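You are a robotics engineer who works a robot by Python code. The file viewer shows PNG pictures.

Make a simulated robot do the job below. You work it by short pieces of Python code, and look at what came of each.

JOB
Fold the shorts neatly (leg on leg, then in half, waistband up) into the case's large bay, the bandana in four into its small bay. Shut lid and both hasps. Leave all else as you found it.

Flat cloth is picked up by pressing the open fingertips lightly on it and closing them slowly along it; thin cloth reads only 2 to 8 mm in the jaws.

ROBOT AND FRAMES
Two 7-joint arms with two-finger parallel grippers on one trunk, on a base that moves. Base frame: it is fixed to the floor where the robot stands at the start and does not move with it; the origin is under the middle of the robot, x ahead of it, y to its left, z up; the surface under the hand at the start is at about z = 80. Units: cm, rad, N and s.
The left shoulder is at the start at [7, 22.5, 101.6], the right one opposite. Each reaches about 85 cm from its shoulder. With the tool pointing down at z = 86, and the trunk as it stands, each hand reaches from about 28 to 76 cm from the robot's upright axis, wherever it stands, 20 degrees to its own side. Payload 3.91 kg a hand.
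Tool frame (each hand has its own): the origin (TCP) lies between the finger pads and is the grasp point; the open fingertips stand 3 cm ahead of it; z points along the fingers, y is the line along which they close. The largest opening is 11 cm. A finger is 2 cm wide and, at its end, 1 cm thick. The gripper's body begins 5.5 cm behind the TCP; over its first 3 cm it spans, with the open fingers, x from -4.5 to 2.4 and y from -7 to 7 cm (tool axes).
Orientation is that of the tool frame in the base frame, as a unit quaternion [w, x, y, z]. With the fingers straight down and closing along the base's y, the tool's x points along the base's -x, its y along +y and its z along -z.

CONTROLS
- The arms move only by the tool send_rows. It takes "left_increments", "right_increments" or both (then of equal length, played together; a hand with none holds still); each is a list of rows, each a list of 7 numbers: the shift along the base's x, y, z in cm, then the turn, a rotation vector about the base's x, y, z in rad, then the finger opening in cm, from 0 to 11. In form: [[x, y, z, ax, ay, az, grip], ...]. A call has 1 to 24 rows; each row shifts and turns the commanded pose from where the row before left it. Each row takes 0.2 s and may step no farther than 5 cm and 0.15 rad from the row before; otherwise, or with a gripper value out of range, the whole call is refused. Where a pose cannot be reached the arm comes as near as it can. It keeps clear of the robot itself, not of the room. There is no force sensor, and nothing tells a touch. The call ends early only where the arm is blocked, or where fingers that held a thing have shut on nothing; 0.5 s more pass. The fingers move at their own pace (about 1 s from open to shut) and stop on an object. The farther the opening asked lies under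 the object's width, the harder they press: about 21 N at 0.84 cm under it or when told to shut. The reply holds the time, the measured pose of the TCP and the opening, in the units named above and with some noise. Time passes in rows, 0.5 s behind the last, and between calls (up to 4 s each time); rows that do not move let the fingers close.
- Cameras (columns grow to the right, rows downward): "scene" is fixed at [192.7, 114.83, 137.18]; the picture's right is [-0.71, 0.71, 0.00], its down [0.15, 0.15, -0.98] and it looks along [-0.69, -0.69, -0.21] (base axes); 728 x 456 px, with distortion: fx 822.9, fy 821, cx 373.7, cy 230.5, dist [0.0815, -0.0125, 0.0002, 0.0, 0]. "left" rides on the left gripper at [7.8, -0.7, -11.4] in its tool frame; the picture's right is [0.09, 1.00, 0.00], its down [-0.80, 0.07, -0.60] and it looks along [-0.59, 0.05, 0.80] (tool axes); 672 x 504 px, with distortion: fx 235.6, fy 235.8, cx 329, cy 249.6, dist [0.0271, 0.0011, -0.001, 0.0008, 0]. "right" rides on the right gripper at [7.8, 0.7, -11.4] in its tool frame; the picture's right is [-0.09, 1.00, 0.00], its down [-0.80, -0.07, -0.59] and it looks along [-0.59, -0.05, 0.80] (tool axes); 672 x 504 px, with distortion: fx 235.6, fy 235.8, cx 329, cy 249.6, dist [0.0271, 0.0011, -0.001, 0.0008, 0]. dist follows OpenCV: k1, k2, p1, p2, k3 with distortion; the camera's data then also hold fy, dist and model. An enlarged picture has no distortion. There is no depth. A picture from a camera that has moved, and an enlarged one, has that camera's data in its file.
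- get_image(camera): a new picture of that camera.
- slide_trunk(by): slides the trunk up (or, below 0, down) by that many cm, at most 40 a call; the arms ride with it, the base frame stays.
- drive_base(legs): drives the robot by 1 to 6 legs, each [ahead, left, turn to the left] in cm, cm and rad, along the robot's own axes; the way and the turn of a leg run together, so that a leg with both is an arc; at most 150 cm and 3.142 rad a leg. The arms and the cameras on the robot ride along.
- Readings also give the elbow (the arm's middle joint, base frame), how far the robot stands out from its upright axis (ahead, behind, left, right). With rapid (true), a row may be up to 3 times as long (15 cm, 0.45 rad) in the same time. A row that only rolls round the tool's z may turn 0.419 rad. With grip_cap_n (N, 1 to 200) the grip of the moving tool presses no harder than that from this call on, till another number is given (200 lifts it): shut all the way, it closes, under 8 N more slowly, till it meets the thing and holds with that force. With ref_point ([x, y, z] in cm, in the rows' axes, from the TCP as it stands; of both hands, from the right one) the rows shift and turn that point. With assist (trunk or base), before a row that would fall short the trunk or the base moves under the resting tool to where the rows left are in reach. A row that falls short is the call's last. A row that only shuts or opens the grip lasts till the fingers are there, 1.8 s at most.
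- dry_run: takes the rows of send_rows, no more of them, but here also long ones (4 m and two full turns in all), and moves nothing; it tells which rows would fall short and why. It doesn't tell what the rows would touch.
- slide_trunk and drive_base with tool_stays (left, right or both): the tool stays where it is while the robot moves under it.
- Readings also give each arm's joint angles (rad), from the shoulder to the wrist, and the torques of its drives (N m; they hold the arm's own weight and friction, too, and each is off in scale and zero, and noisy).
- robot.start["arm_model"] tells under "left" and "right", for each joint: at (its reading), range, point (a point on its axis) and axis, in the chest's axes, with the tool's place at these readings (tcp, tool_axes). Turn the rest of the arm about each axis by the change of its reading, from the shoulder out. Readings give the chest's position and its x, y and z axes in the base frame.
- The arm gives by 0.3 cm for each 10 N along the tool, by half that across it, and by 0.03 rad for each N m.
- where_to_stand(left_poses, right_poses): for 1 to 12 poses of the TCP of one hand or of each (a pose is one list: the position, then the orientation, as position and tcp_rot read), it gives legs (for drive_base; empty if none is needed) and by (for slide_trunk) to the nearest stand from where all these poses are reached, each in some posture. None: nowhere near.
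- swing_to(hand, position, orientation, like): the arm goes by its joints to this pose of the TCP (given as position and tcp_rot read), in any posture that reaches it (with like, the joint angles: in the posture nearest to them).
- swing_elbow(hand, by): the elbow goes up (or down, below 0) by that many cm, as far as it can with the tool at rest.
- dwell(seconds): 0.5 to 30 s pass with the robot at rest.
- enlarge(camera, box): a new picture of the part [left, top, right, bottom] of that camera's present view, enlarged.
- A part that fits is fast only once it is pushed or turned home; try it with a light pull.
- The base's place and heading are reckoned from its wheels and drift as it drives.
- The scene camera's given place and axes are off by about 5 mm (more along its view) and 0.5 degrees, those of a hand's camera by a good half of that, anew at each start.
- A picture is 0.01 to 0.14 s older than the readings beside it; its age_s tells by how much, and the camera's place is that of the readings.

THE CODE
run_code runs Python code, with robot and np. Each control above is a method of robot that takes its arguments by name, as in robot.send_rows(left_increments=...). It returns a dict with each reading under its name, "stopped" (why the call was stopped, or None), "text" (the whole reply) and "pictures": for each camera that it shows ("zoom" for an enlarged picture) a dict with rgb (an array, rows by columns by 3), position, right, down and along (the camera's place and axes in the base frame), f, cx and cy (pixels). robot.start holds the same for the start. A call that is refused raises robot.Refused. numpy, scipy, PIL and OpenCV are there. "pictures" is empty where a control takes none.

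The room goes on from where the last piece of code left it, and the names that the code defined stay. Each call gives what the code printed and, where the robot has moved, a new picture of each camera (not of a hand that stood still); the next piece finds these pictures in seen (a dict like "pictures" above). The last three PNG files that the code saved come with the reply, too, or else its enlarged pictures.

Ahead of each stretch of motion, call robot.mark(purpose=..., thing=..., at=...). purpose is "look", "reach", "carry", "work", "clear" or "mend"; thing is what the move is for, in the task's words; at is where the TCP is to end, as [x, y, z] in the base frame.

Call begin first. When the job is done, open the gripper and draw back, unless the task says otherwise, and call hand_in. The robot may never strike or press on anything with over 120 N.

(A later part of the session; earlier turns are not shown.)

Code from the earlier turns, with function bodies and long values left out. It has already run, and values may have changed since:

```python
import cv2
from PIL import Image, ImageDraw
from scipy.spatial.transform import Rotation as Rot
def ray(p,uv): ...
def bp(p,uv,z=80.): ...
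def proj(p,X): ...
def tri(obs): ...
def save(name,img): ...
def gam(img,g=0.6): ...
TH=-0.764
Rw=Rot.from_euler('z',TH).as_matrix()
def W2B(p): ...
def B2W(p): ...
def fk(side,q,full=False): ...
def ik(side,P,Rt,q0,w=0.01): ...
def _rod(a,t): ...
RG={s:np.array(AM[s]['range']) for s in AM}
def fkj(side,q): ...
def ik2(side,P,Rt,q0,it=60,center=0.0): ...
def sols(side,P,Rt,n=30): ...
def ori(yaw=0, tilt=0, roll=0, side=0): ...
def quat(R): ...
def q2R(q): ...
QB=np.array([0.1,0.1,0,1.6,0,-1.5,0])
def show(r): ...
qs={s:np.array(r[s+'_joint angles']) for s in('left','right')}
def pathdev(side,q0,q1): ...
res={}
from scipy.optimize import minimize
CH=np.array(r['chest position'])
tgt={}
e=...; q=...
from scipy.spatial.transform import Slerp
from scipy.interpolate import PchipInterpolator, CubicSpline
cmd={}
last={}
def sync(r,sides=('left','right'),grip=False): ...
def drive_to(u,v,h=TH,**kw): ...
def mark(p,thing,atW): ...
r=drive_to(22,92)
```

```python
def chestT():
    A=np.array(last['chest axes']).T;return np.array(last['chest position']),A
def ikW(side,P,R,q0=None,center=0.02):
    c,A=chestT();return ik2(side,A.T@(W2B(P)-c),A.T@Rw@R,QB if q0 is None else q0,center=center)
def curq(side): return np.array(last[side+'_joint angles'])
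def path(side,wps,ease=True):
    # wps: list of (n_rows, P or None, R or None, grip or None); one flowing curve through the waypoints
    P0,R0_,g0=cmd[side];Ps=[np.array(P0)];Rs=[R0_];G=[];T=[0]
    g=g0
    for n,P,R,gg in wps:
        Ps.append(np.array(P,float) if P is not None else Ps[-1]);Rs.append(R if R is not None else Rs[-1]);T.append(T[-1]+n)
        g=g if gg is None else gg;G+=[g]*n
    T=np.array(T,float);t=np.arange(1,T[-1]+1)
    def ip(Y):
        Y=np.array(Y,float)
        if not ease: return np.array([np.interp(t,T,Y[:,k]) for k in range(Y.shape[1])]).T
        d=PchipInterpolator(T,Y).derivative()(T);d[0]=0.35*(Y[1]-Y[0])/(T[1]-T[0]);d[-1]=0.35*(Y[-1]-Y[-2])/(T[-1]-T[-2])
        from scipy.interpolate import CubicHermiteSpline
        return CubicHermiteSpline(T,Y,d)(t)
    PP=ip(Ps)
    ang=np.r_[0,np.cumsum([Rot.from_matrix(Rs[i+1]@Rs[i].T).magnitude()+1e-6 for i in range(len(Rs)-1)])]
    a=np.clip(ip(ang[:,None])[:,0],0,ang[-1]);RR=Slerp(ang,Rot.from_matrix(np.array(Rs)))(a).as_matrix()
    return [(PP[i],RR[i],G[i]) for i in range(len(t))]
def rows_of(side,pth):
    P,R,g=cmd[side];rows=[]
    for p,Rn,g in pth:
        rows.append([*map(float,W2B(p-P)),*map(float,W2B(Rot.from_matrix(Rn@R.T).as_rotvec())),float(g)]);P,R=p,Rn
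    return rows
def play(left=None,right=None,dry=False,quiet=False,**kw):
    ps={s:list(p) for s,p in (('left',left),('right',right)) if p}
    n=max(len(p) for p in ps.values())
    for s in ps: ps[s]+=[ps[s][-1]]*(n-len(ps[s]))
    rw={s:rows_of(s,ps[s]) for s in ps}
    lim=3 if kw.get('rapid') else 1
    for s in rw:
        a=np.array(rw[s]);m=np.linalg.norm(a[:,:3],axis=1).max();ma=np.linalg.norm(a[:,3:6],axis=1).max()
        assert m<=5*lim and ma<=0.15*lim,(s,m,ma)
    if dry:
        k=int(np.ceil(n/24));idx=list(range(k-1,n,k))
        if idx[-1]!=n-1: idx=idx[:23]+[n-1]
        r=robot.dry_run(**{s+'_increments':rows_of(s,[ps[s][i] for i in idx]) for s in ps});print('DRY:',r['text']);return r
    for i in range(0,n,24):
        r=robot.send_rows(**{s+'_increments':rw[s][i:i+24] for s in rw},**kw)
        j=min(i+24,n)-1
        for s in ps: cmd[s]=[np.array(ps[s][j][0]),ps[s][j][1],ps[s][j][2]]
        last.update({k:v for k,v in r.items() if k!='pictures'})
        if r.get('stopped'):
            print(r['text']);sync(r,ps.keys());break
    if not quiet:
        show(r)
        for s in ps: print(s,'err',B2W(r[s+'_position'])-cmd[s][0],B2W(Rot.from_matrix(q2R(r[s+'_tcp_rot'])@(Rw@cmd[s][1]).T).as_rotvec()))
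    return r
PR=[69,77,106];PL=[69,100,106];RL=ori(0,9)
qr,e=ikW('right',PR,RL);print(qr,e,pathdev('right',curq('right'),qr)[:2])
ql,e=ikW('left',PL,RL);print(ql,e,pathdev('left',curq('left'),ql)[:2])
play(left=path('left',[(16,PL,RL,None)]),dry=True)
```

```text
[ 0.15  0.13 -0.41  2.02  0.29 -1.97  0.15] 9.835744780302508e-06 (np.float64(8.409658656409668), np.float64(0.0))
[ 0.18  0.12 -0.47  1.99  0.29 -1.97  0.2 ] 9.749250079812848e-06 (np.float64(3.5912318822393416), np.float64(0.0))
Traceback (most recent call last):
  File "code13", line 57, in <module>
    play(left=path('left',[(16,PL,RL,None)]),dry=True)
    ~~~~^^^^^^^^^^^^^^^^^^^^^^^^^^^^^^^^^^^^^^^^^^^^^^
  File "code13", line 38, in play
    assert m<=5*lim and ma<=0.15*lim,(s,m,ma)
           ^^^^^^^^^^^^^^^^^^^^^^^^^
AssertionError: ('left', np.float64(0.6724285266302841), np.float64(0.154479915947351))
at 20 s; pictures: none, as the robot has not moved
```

```python
def swing(side,P,R,q):
    r=robot.swing_to(hand=side,position=[float(x) for x in W2B(P)],orientation=quat(Rw@R),like=[float(x) for x in q]);sync(r,[side]);show(r);return r
mark('reach','shorts',PL);r=swing('left',PL,RL,ql)
mark('reach','shorts',PR);r=swing('right',PR,RL,qr)
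```

```text
Traceback (most recent call last):
  File "code14", line 4, in <module>
    mark('reach','shorts',PL);r=swing('left',PL,RL,ql)
                                ~~~~~^^^^^^^^^^^^^^^^^
  File "code14", line 3, in swing
    r=robot.swing_to(hand=side,position=[float(x) for x in W2B(P)],orientation=quat(Rw@R),like=[float(x) for x in q]);sync(r,[side]);show(r);return r
Refused: it found no way there; nothing moved
at 20 s; pictures: scene
```

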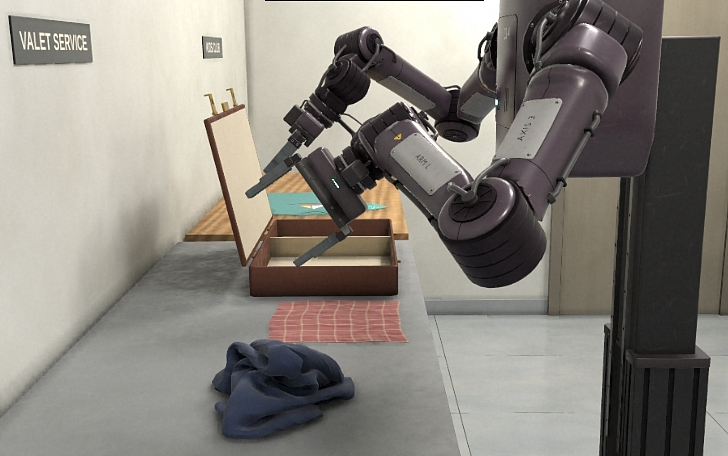

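```python
for P,t in ((PL,9),([69,100,100],9),([69,100,106],20),([69,100,106],30),([69,100,95],0)):
    print(P,t,ikW('left',P,ori(0,t))[0])
    play(left=path('left',[(24,P,ori(0,t),None)]),dry=True)
```

```text
[69, 100, 106] 9 [ 0.18  0.12 -0.47  1.99  0.29 -1.97  0.2 ]
DRY: left hand would fall short: row 7, 8, 9, 10, 11, 12, 13, 14, 15, 16, 17, 18, 19, 20, 21, 22 (row 7: the arm would meet the robot's body; short by 0.4 cm and 0.087 rad; another posture of the arm reaches the last pose; with assist the robot looks for a place from which the rows are in reach)
[69, 100, 100] 9 [ 0.08  0.1  -0.44  1.9   0.24 -1.8   0.22]
DRY: left hand would fall short: row 7, 8, 9, 10, 11, 12, 13, 14, 15, 16, 17, 18, 19, 20, 21, 22, 23 (row 7: the arm would meet the robot's body; short by 0.5 cm and 0.07 rad; another posture of the arm reaches the last pose; with assist the robot looks for a place from which the rows are in reach)
[69, 100, 106] 20 [ 0.09  0.2  -0.51  2.1   0.22 -1.78  0.32]
DRY: left hand would fall short: row 9, 10, 11, 12, 13, 14, 15, 16, 17, 18, 19, 20, 21, 22 (row 9: the arm would meet the robot's body; short by 0.4 cm and 0.087 rad; another posture of the arm reaches the last pose; with assist the robot looks for a place from which the rows are in reach)
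[69, 100, 106] 30 [ 0.05  0.35 -0.59  2.17  0.19 -1.59  0.49]
DRY: every row is in reach
[69, 100, 95] 0 [ 0.1   0.02 -0.38  1.71  0.23 -1.8   0.15]
DRY: left hand would fall short: row 6, 7, 8, 9, 10, 11, 12, 13, 14, 15, 16, 17, 18, 19, 20, 21, 22, 23, 24 (row 6: the arm would meet the robot's body; short by 0.4 cm and 0.035 rad; another posture of the arm reaches the last pose; with assist the robot looks for a place from which the rows are in reach)
at 20 s; pictures: scene
```

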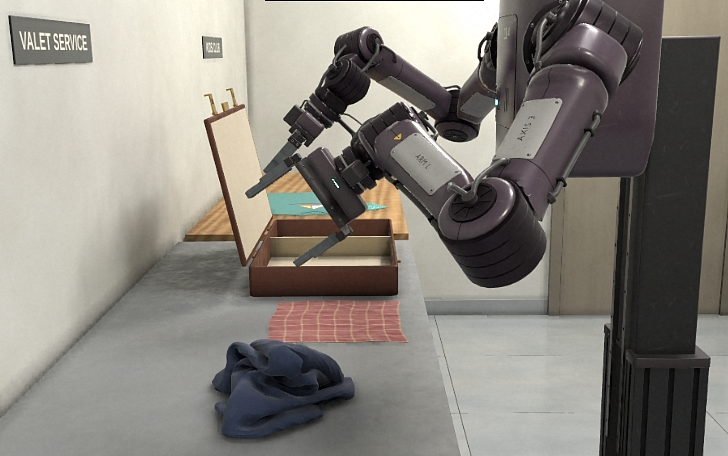

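```python
PL=[72,100,108];RL=ori(0,12,90)
print(ikW('left',PL,RL,curq('left')))
p=path('left',[(8,PL,RL,None)])
d=play(left=p,dry=True)
if 'every row' in d['text']:
    mark('reach','shorts',PL);r=play(left=p)
```

```text
(array([ 0.24,  0.06, -0.41,  1.94,  0.17, -1.95, -1.32]), np.float64(1.1779146325808841e-05))
DRY: every row is in reach
left W [ 71.93  99.74 107.99] g 11.0 q [ 0.19 -0.08 -0.25  1.95 -0.23 -1.96 -1.11]
right W [ 73.98  59.3  117.61] g 11.0 q [ 0.37  1.04 -0.11  2.19 -1.46 -0.7   2.08]
robot [23.22 89.16] -0.764 chest z 137.66 t 22.8
left err [-0.07 -0.26 -0.01] [ 0.  0. -0.]
at 23 s; pictures: scene, left
```

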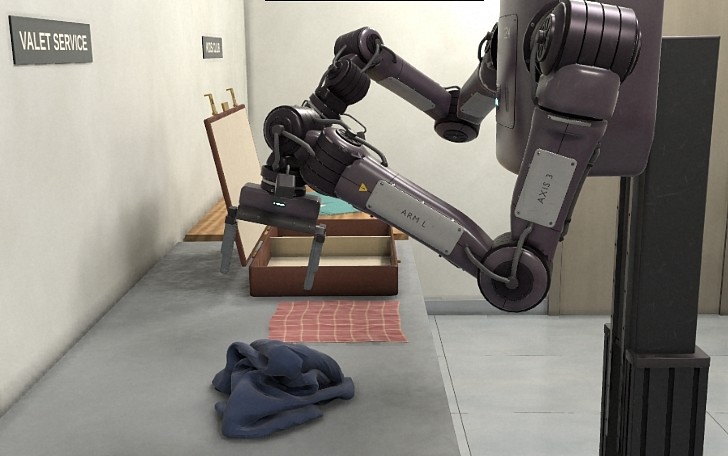

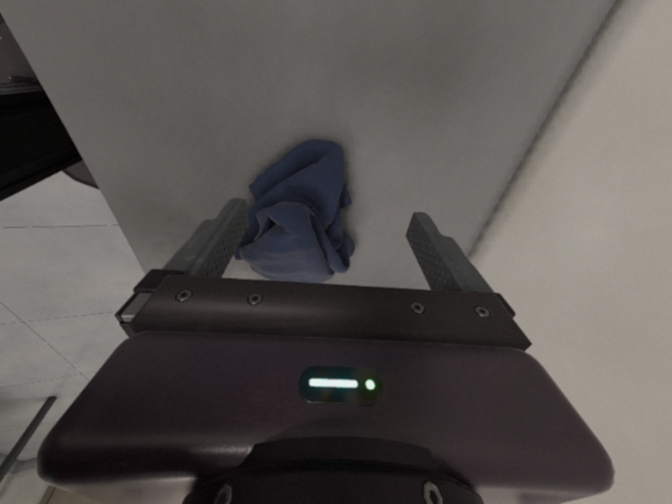

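```python
def zoom(cam,box): return robot.enlarge(camera=cam,box=[int(b) for b in box])['pictures']['zoom']
def enh(img,lo=0.5,hi=99.5,g=0.8,mask=None):
    a=np.asarray(img).astype(float);l,h=np.percentile(a if mask is None else a[mask],[lo,hi]);return (255*np.clip((a-l)/(h-l),0,1)**g).astype(np.uint8)
def grid(img,step=50,s=1.5):
    im=Image.fromarray(cv2.resize(np.asarray(img),None,fx=s,fy=s,interpolation=cv2.INTER_CUBIC));d=ImageDraw.Draw(im)
    H,W=np.asarray(img).shape[:2]
    for x in range(0,W,step): d.line([(x*s,0),(x*s,8)],fill=(255,255,0));d.text((x*s+2,8),str(x),fill=(255,255,0))
    for y in range(0,H,step): d.line([(0,y*s),(8,y*s)],fill=(255,255,0));d.text((10,y*s-4),str(y),fill=(255,255,0))
    return np.array(im)
def bluemask(img):
    a=cv2.GaussianBlur(np.asarray(img),(0,0),1.2).astype(float);return (a[...,2]>a[...,0]*1.22+2)&(a[...,2]>a[...,1]*1.12)
def benh(z,g=0.85):
    m=bluemask(z['rgb']);a=cv2.GaussianBlur(z['rgb'],(0,0),0.7)
    return enh(a,0.3,99.9,g,m if m.sum()>200 else None)
L2=seen['left']
ZA=zoom('left',[220,130,380,290]);save('a.png',grid(benh(ZA)))
ZB=zoom('left',[230,190,360,287]);save('b.png',grid(benh(ZB)))
```

```text
at 23 s; pictures: a.png, b.png
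```

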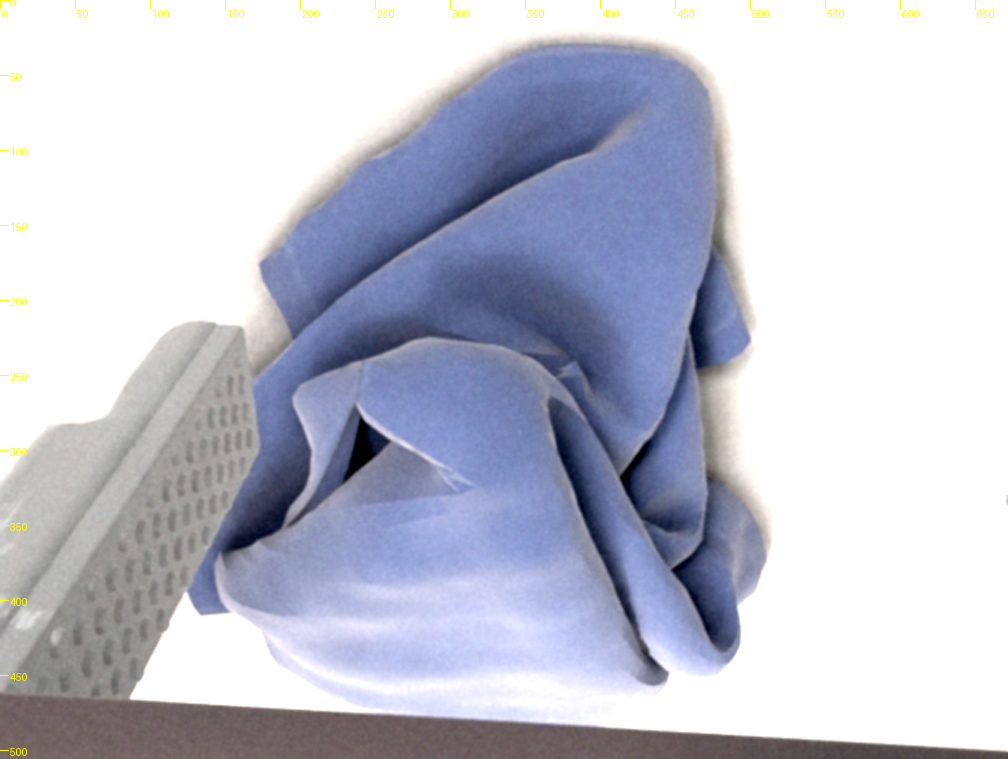

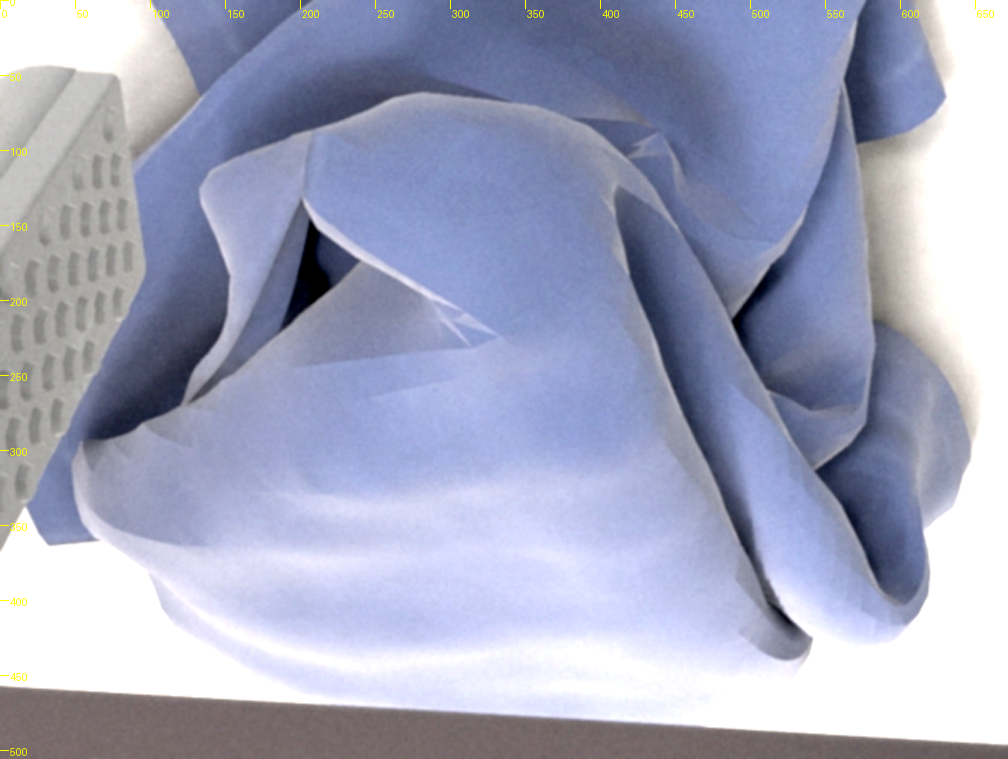

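```python
def zavg(cam,box,n=4):
    zs=[zoom(cam,box) for _ in range(n)];z=dict(zs[0]);z['rgb']=np.mean([a['rgb'] for a in zs],0).round().astype(np.uint8);return z
def hp(z,s=12,k=6):
    g=np.asarray(z['rgb']).astype(float).mean(2);g=cv2.GaussianBlur(g,(0,0),1.0);m=bluemask(z['rgb']).astype(float)
    b=cv2.GaussianBlur(g*m,(0,0),s)/(cv2.GaussianBlur(m,(0,0),s)+1e-3)
    o=np.clip(128+128*k*(g/(b+1e-3)-1),0,255);o[m<0.5]=255;return np.dstack([o]*3).astype(np.uint8)
Za=zavg('left',[230,160,330,235]);Zb=zavg('left',[290,170,390,270])
save('a.png',np.hstack([benh(Za),hp(Za,k=4)]));save('b.png',np.hstack([benh(Zb),hp(Zb,k=4)]))
Zc=zavg('scene',[205,335,360,442]);save('c.png',grid(benh(Zc,0.7)))
```

```text
at 23 s; pictures: a.png, b.png, c.png
```

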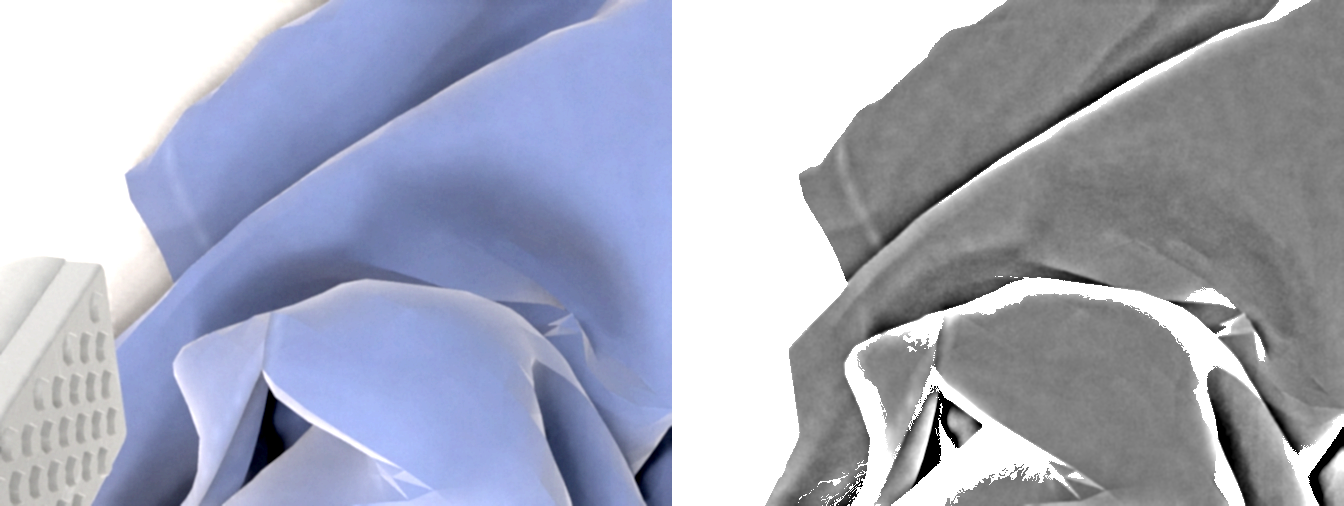

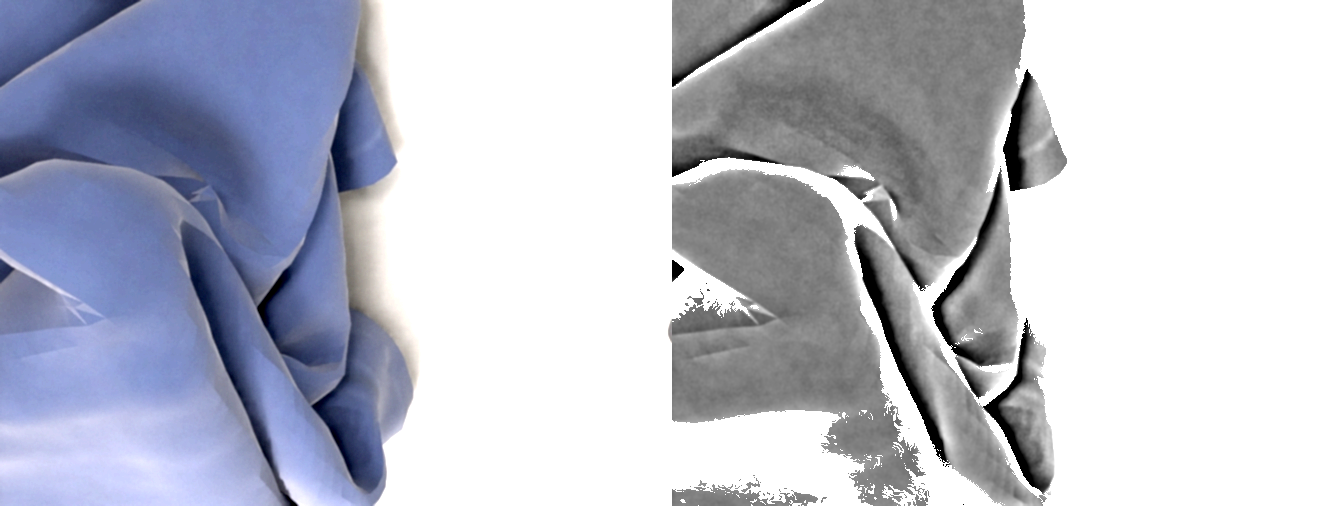

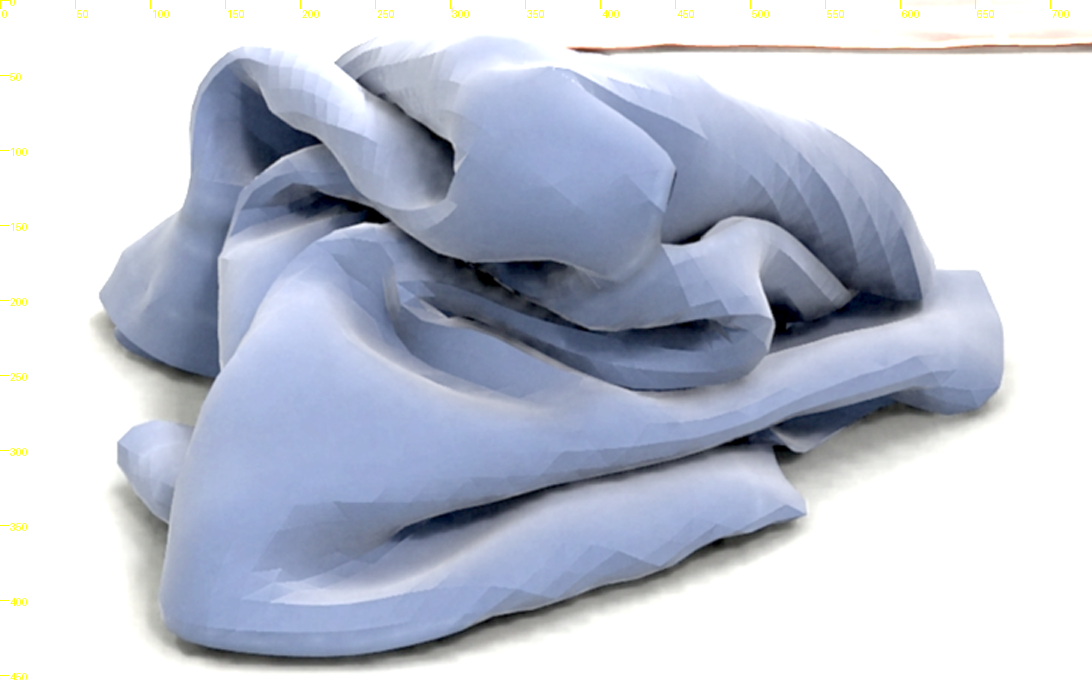

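```python
PR=[63,72,104];RR=ori(0,8,-90)
qr,e=ikW('right',PR,RR,[0.2,0,-0.25,1.95,0,-1.9,-1.2]);print(qr,e,pathdev('right',curq('right'),qr)[:2])
c,A=chestT();print(B2W(c+pathdev('right',curq('right'),qr)[2][::4]@A.T))
mark('reach','shorts',PR);r=swing('right',PR,RR,qr)
ZC=zavg('right',[230,90,470,290]);save('a.png',grid(benh(ZC)))
```

```text
[-0.12  0.17 -0.28  2.21  0.25 -1.93 -1.48] 1.5941497697016892e-05 (np.float64(7.330953178160361), np.float64(0.0))
[[ 73.78  59.32 117.84]
 [ 77.06  64.08 117.48]
 [ 77.77  65.94 116.3 ]
 [ 75.63  66.4  113.02]
 [ 70.5   67.84 108.17]
 [ 63.    72.   104.  ]]
left W [ 71.91  99.8  108.02] g 11.0 q [ 0.19 -0.08 -0.26  1.95 -0.23 -1.96 -1.11]
right W [ 62.95  71.99 104.04] g 11.0 q [-0.12  0.16 -0.27  2.22  0.22 -1.93 -1.48]
robot [23.22 89.16] -0.764 chest z 137.64 t 27.3
at 27 s; pictures: scene, right, a.png
```

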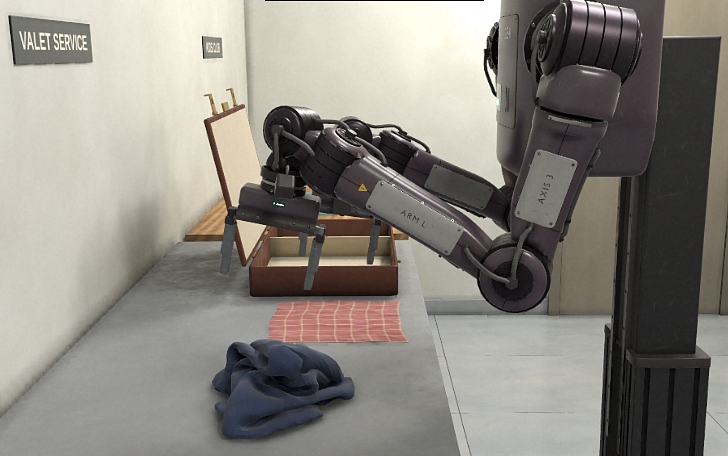

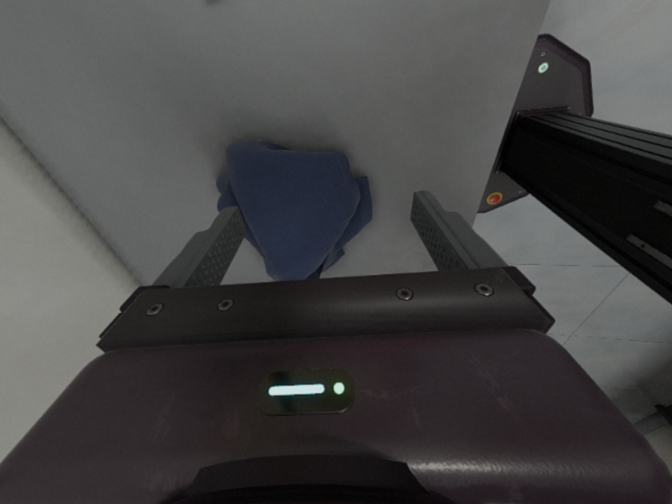

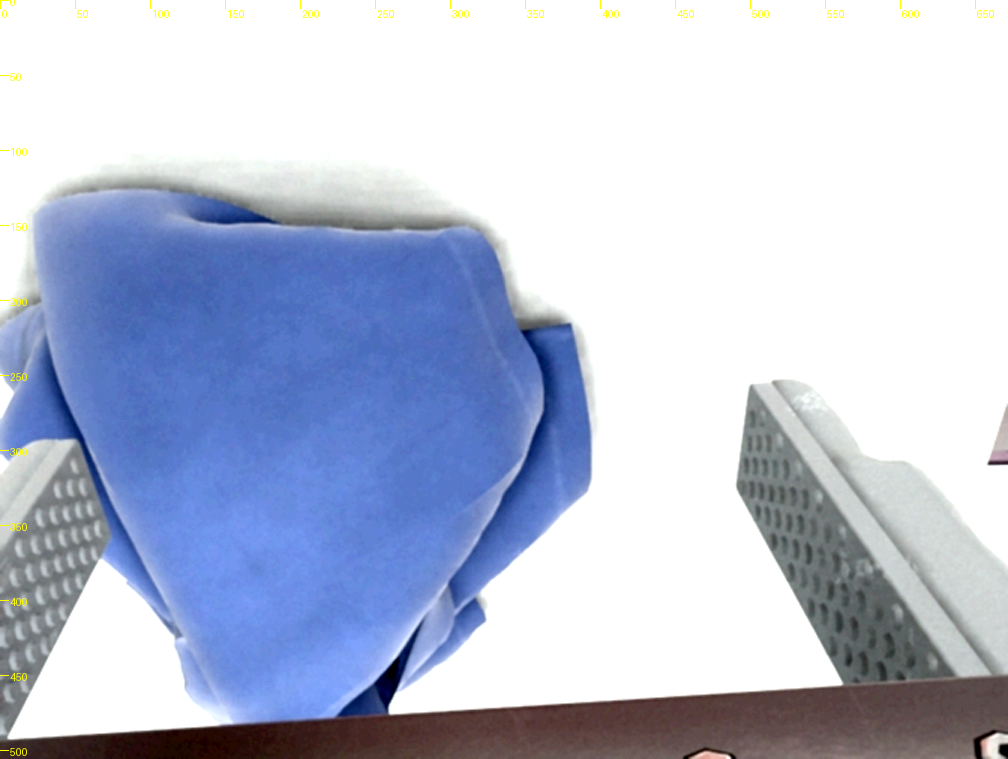

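```python
def hp(z,s=12,k=6):
    g=np.asarray(z['rgb']).astype(float).mean(2);g=cv2.GaussianBlur(g,(0,0),1.2)
    b=cv2.medianBlur(np.clip(g*2,0,255).astype(np.uint8),2*s+1).astype(float)/2;b=cv2.GaussianBlur(b,(0,0),1.0)
    o=np.clip(128+128*k*(g/(b+1e-3)-1),0,255);return np.dstack([o]*3).astype(np.uint8)
Zd=zavg('right',[290,140,400,280],6);save('a.png',np.hstack([benh(Zd),hp(Zd,k=8)]))
Ze=zavg('right',[200,135,330,235],6);save('b.png',np.hstack([benh(Ze),hp(Ze,k=8)]))
Zf=zavg('left',[225,180,365,285],6);save('c.png',np.hstack([benh(Zf),hp(Zf,k=8)]))
print('c1',B2W(bp(Za,[[127,175],[163,150],[172,275],[207,245]],81)))
print('c2',B2W(bp(Zb,[[397,162],[385,140],[340,190],[340,160]],81.5)))
print('c3',B2W(bp(ZC,[[380,215],[392,325],[371,335],[370,290],[391,285]],82)))
print('top',B2W(bp(ZC,[[295,160],[320,158],[325,225],[342,215]],82.5)))
```

```text
c1 [[65.24 92.41 81.  ]
 [66.12 93.03 81.  ]
 [66.03 89.83 81.  ]
 [66.93 90.63 81.  ]]
c2 [[82.76 89.69 81.5 ]
 [82.19 90.53 81.5 ]
 [80.78 88.62 81.5 ]
 [80.64 89.78 81.5 ]]
c3 [[60.78 76.37 82.  ]
 [60.   83.35 82.  ]
 [61.29 84.06 82.  ]
 [61.34 80.93 82.  ]
 [60.11 80.63 82.  ]]
top [[65.23 73.06 82.5 ]
 [63.91 73.03 82.5 ]
 [63.82 76.64 82.5 ]
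 [62.85 76.11 82.5 ]]
at 27 s; pictures: a.png, b.png, c.png
```

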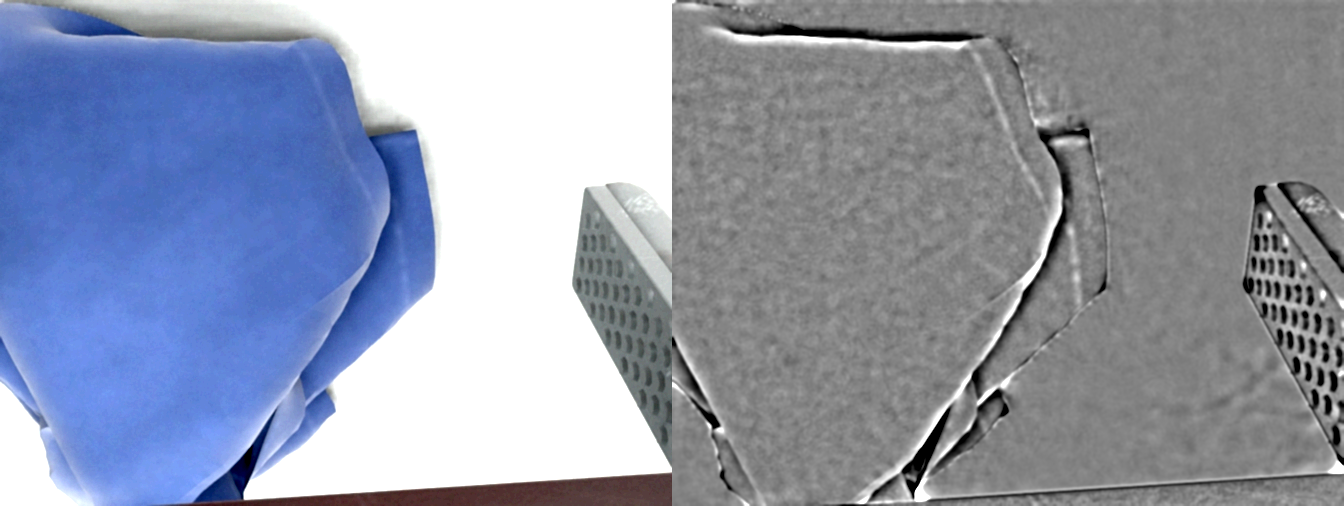

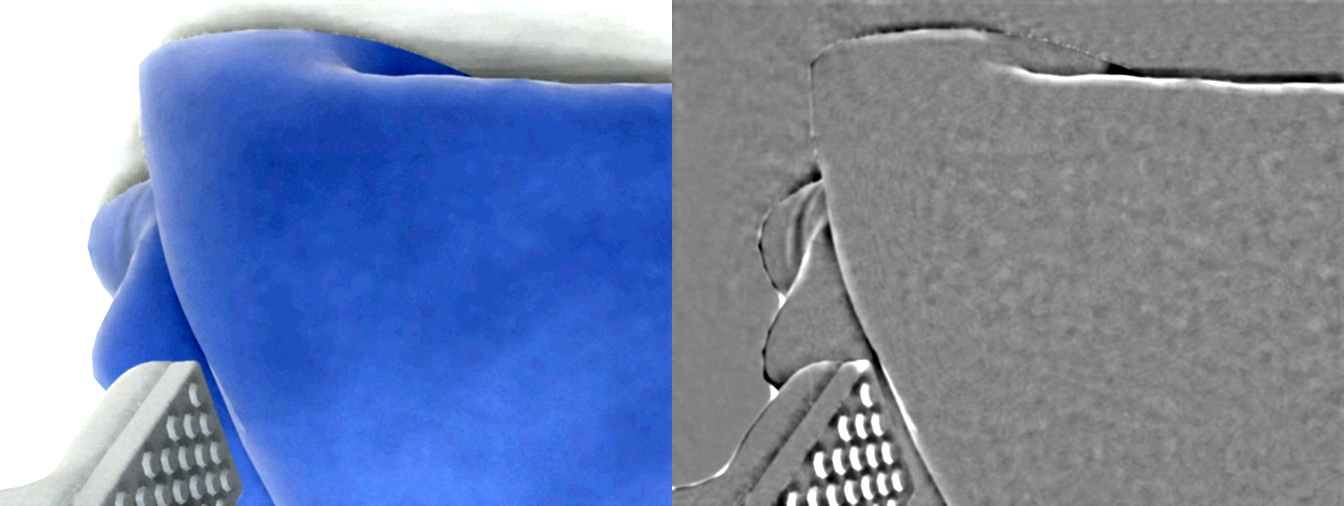

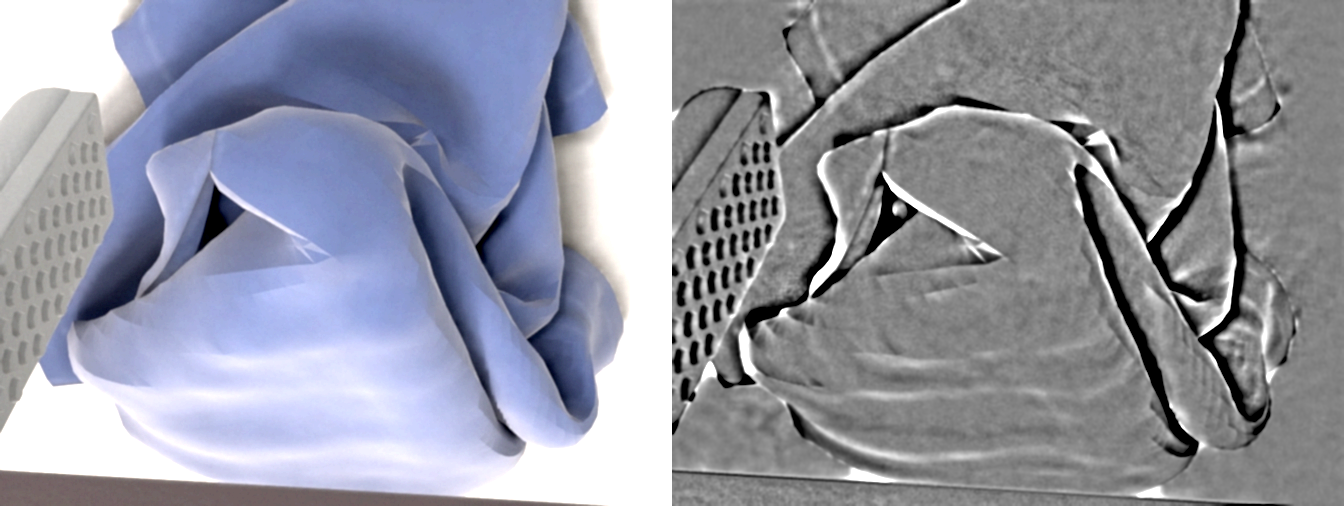

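```python
def crop(img,b,s=3): return cv2.resize(np.asarray(img)[b[1]:b[3],b[0]:b[2]],None,fx=s,fy=s,interpolation=cv2.INTER_CUBIC)
Zg=zavg('left',[300,210,390,280],8);Zh=zavg('right',[190,150,280,220],8);Zi=zavg('scene',[195,335,275,405],8)
for n,z,b in (('a',Zg,(180,80,480,506)),('b',Zh,(130,100,430,506)),('c',Zi,(150,0,500,453))):
    save(n+'.png',np.hstack([crop(benh(z),b,2),crop(hp(z,k=8),b,2)]))
```

```text
at 27 s; pictures: a.png, b.png, c.png
```

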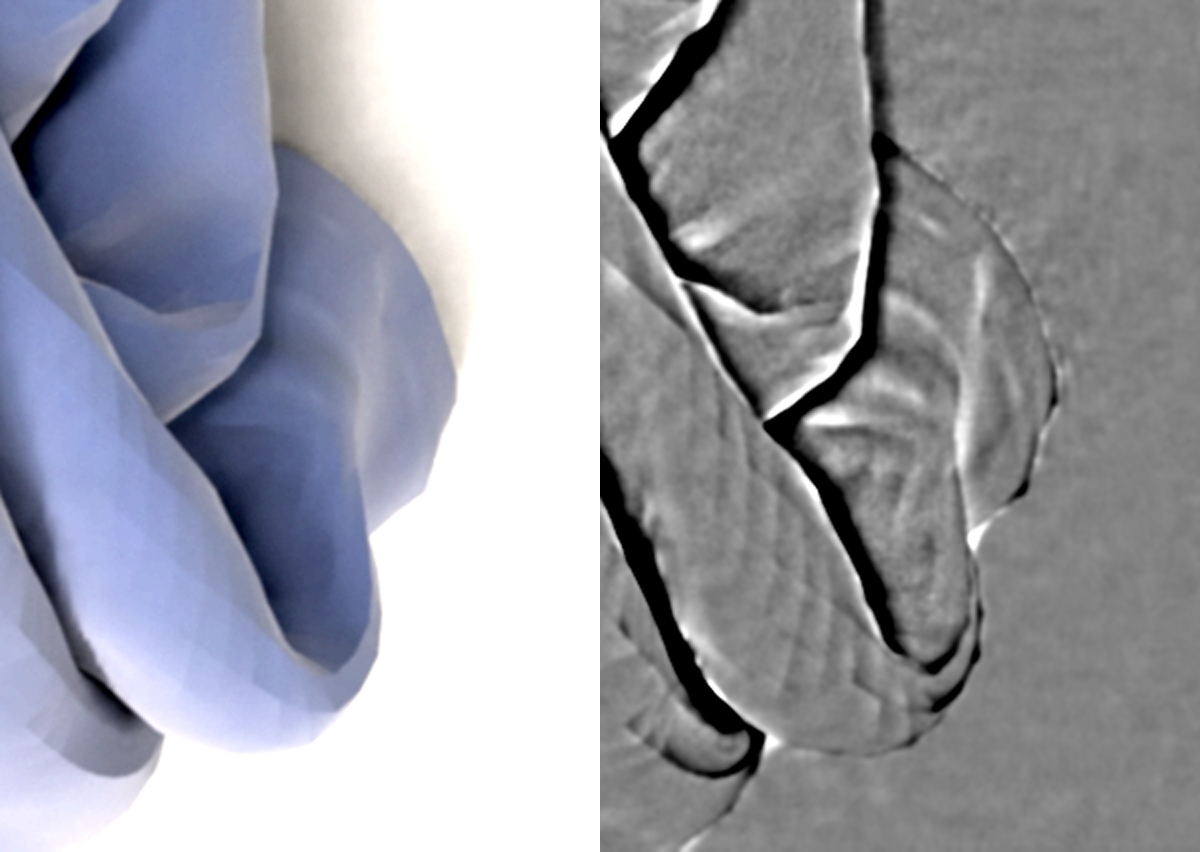

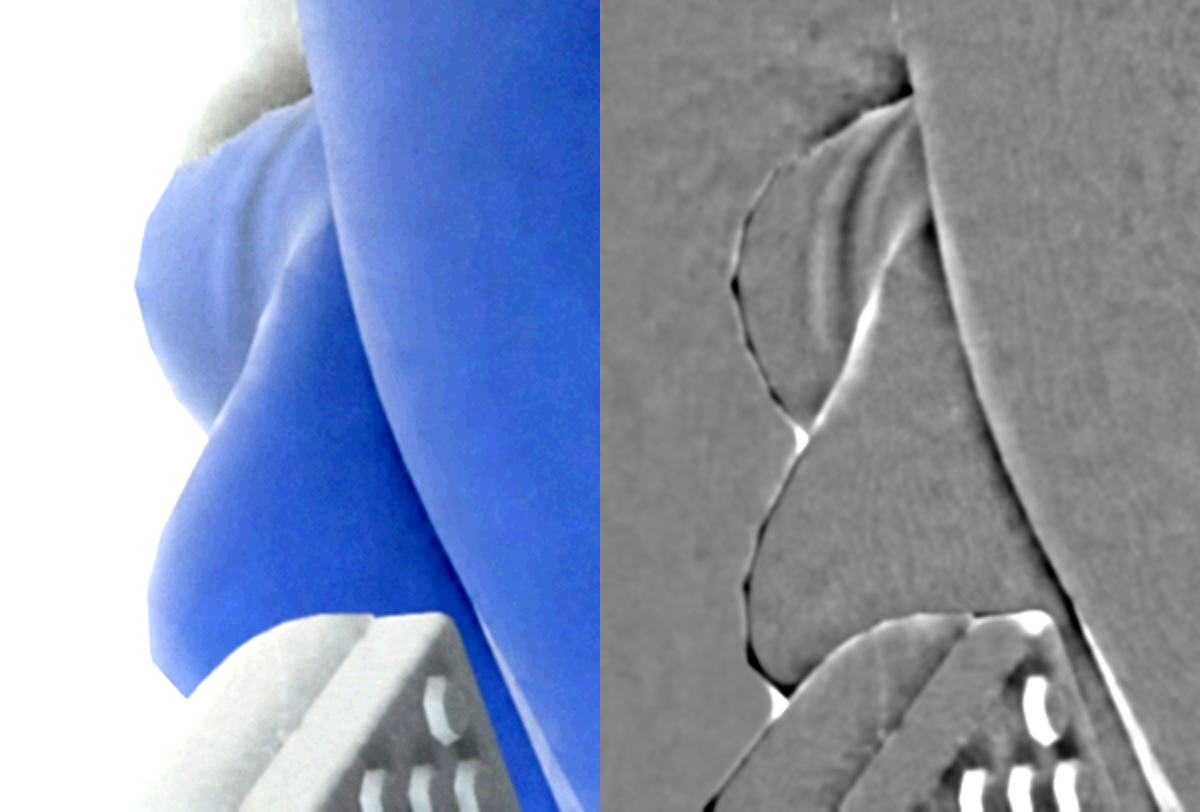

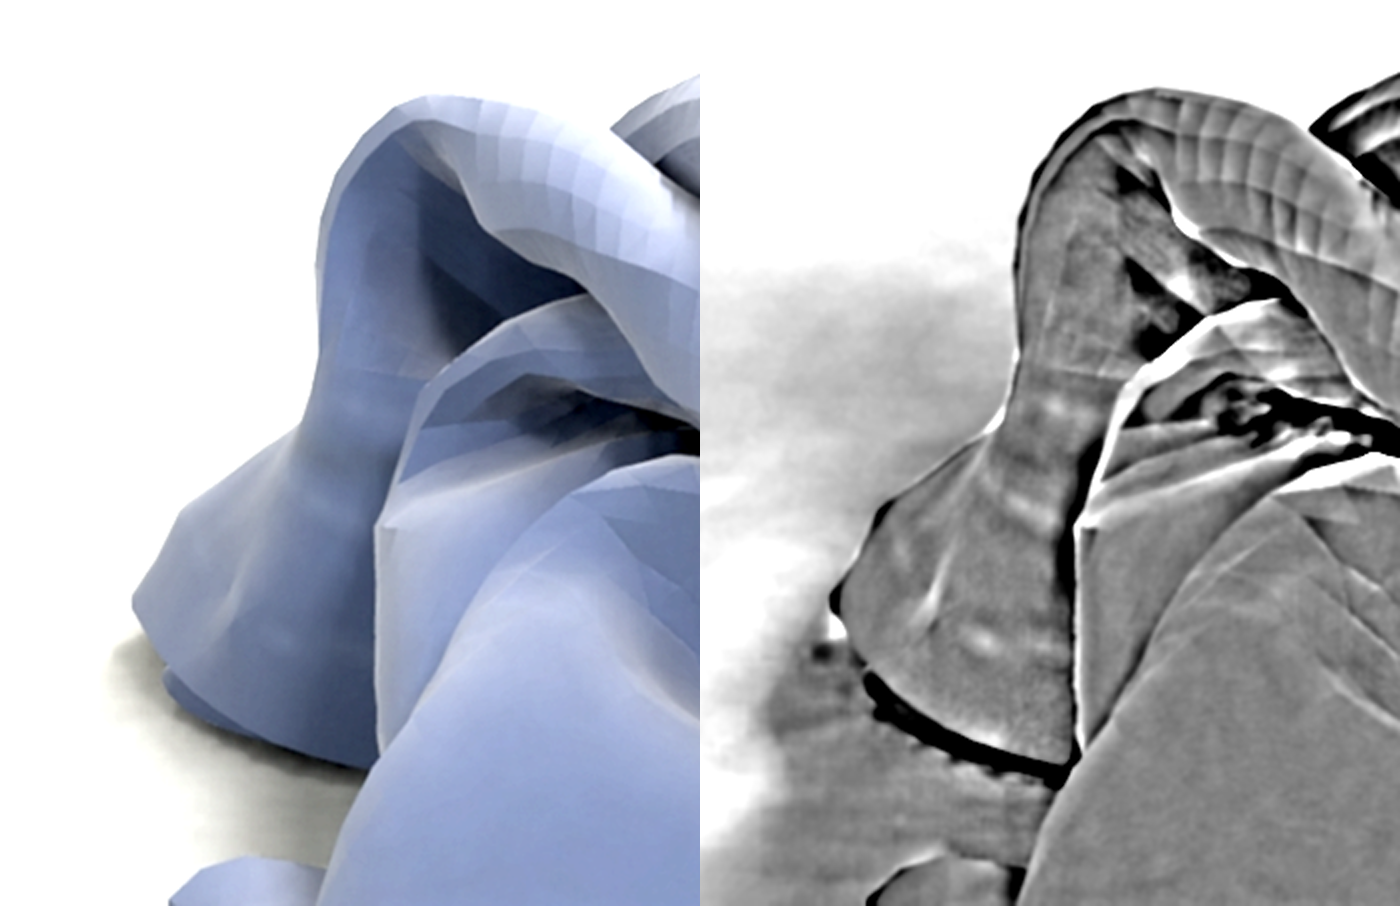

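```python
def T(*obs):
    X,e=tri(obs);return B2W(X),e
cl=lambda p:np.array(p)/2+(180,80);cr=lambda p:np.array(p)/2+(130,100);cs=lambda p:np.array(p)/2+(150,0)
for a,b,c in (((457,375),(135,287),(133,600)),((427,490),(177,170),(183,510))):
    print(T((Zg,cl(a)),(Zh,cr(b))),T((Zg,cl(a)),(Zi,cs(c))),T((Zh,cr(b)),(Zi,cs(c))))
print('arch top',T((Zg,cl((330,700))),(Zi,cs((430,110)))))
print('c1',T((Za,(127,175)),(Zc,(536,341))),T((Za,(127,175)),(Zd,(333,411))))
print('c3',T((Zd,(417,130)),(Zc,(652,180))),T((Zd,(417,130)),(Zf,(50,385))))
print('apex',T((Zf,(212,175)),(Zc,(450,116))))
print('edge of piece (z 81)',B2W(bp(Zg,[cl(p) for p in [(275,145),(340,175),(400,235),(440,310),(457,375),(427,490),(370,535),(378,270),(360,400),(375,620),(300,740)]],81.5)))
```

```text
(array([86.17, 77.75, 79.2 ]), [0.13, 0.13]) (array([85.66, 78.51, 80.11]), [0.02, 0.02]) (array([85.89, 77.54, 79.75]), [0.04, 0.04])
(array([85.31, 76.21, 79.7 ]), [0.34, 0.34]) (array([85.24, 76.85, 80.75]), [0.01, 0.01]) (array([85.05, 76.09, 80.21]), [0.41, 0.41])
arch top (array([81.47, 78.77, 87.31]), [0.14, 0.14])
c1 (array([65.33, 91.93, 79.7 ]), [0.21, 0.21]) (array([65.04, 92.  , 79.93]), [0.1, 0.1])
c3 (array([60.98, 77.1 , 80.08]), [0.27, 0.27]) (array([60.9 , 77.01, 80.2 ]), [0.19, 0.19])
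apex (array([68.49, 91.05, 88.47]), [0.22, 0.22])
edge of piece (z 81) [[81.79 83.61 81.5 ]
 [82.78 83.08 81.5 ]
 [83.8  82.04 81.5 ]
 [84.59 80.72 81.5 ]
 [85.04 79.55 81.5 ]
 [84.9  77.46 81.5 ]
 [84.14 76.67 81.5 ]
 [83.56 81.47 81.5 ]
 [83.62 79.2  81.5 ]
 [84.46 74.99 81.5 ]
 [83.58 72.64 81.5 ]]
at 27 s; pictures: none, as the robot has not moved
```

```python
RG1=ori(0,10,0)
print(ikW('right',[84.2,79.2,83],RG1,curq('right')))
pr=path('right',[(9,[78,77,99],ori(0,12,-40),None),(9,[83.6,79.2,88],RG1,10)])
PLw=[58,113,112];RLw=ori(-50,65,90)
print(ikW('left',PLw,RLw,curq('left')))
pl=path('left',[(18,PLw,RLw,None)])
d=play(left=pl,right=pr,dry=True)
d=play(right=pr+[(np.array([84.4,79.2,82.5]),RG1,10)] if False else pr,dry=True)
```

```text
(array([ 0.55, -0.17, -0.17,  0.73,  0.22, -1.11,  0.03]), np.float64(6.779048519867089e-05))
(array([-0.79,  0.58,  0.7 ,  2.37, -1.05,  0.19, -0.91]), np.float64(3.45462056258974e-05))
DRY: left hand would fall short: row 9, 10, 11, 12, 13, 14, 15, 16, 17, 18 (row 9: the arm would meet the robot's body; short by 0.7 cm and 0.052 rad; another posture of the arm reaches the last pose; with assist the robot looks for a place from which the rows are in reach)
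DRY: every row is in reach
at 27 s; pictures: scene
```

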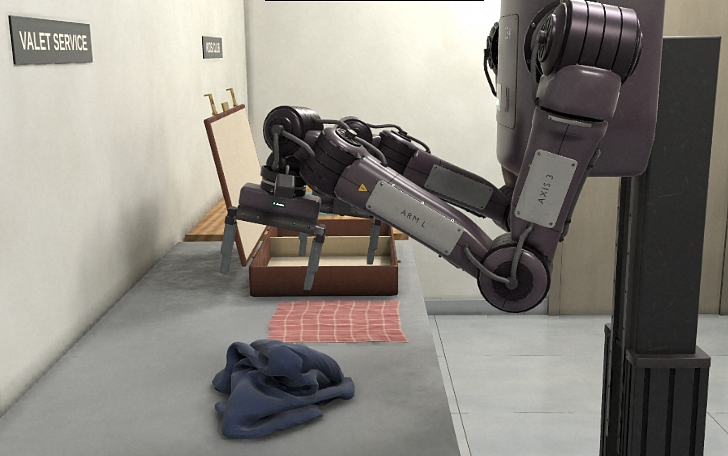

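```python
pr=path('right',[(7,[79,77.5,99],ori(0,12,-40),None),(8,[84.3,79.2,87],ori(0,5,0),10)])
d=play(right=pr,dry=True)
if 'every row' in d['text']:
    mark('reach','shorts',[84.3,79.2,83]);r=play(right=pr)
    z=zavg('right',[200,100,460,295],2);save('a.png',grid(benh(z)))
    z2=zavg('scene',[170,300,330,420],1);save('b.png',gam(z2['rgb']))
    print(last['right_joint torques'])
```

```text
Traceback (most recent call last):
  File "code24", line 3, in <module>
    d=play(right=pr,dry=True)
  File "code13", line 38, in play
    assert m<=5*lim and ma<=0.15*lim,(s,m,ma)
           ^^^^^^^^^^^^^^^^^^^^^^^^^
AssertionError: ('right', np.float64(3.22952986832229), np.float64(0.15215880011485625))
at 27 s; pictures: none, as the robot has not moved
```

```python
pr=path('right',[(9,[79,77.5,99],ori(0,12,-40),None),(8,[84.3,79.2,87],ori(0,5,0),10)])
d=play(right=pr,dry=True)
if 'every row' in d['text']:
    mark('reach','shorts',[84.3,79.2,83]);r=play(right=pr)
    z=zavg('right',[200,100,460,295],2);save('a.png',grid(benh(z)))
    z2=zavg('scene',[170,300,330,420],1);save('b.png',gam(z2['rgb']))
    print(last['right_joint torques'])
```

```text
DRY: every row is in reach
left W [ 71.92  99.85 108.01] g 11.0 q [ 0.19 -0.08 -0.26  1.96 -0.23 -1.96 -1.11]
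right W [84.36 79.19 86.93] g 10.0 q [ 0.58 -0.21 -0.15  0.79  0.43 -1.29 -0.18]
robot [23.22 89.16] -0.764 chest z 137.59 t 31.8
right err [ 0.06 -0.01 -0.07] [-0.01  0.    0.  ]
[23.46, -2.89, -0.83, 7.46, -0.06, -0.01, -0.04]
at 32 s; pictures: scene, right, a.png, b.png
```

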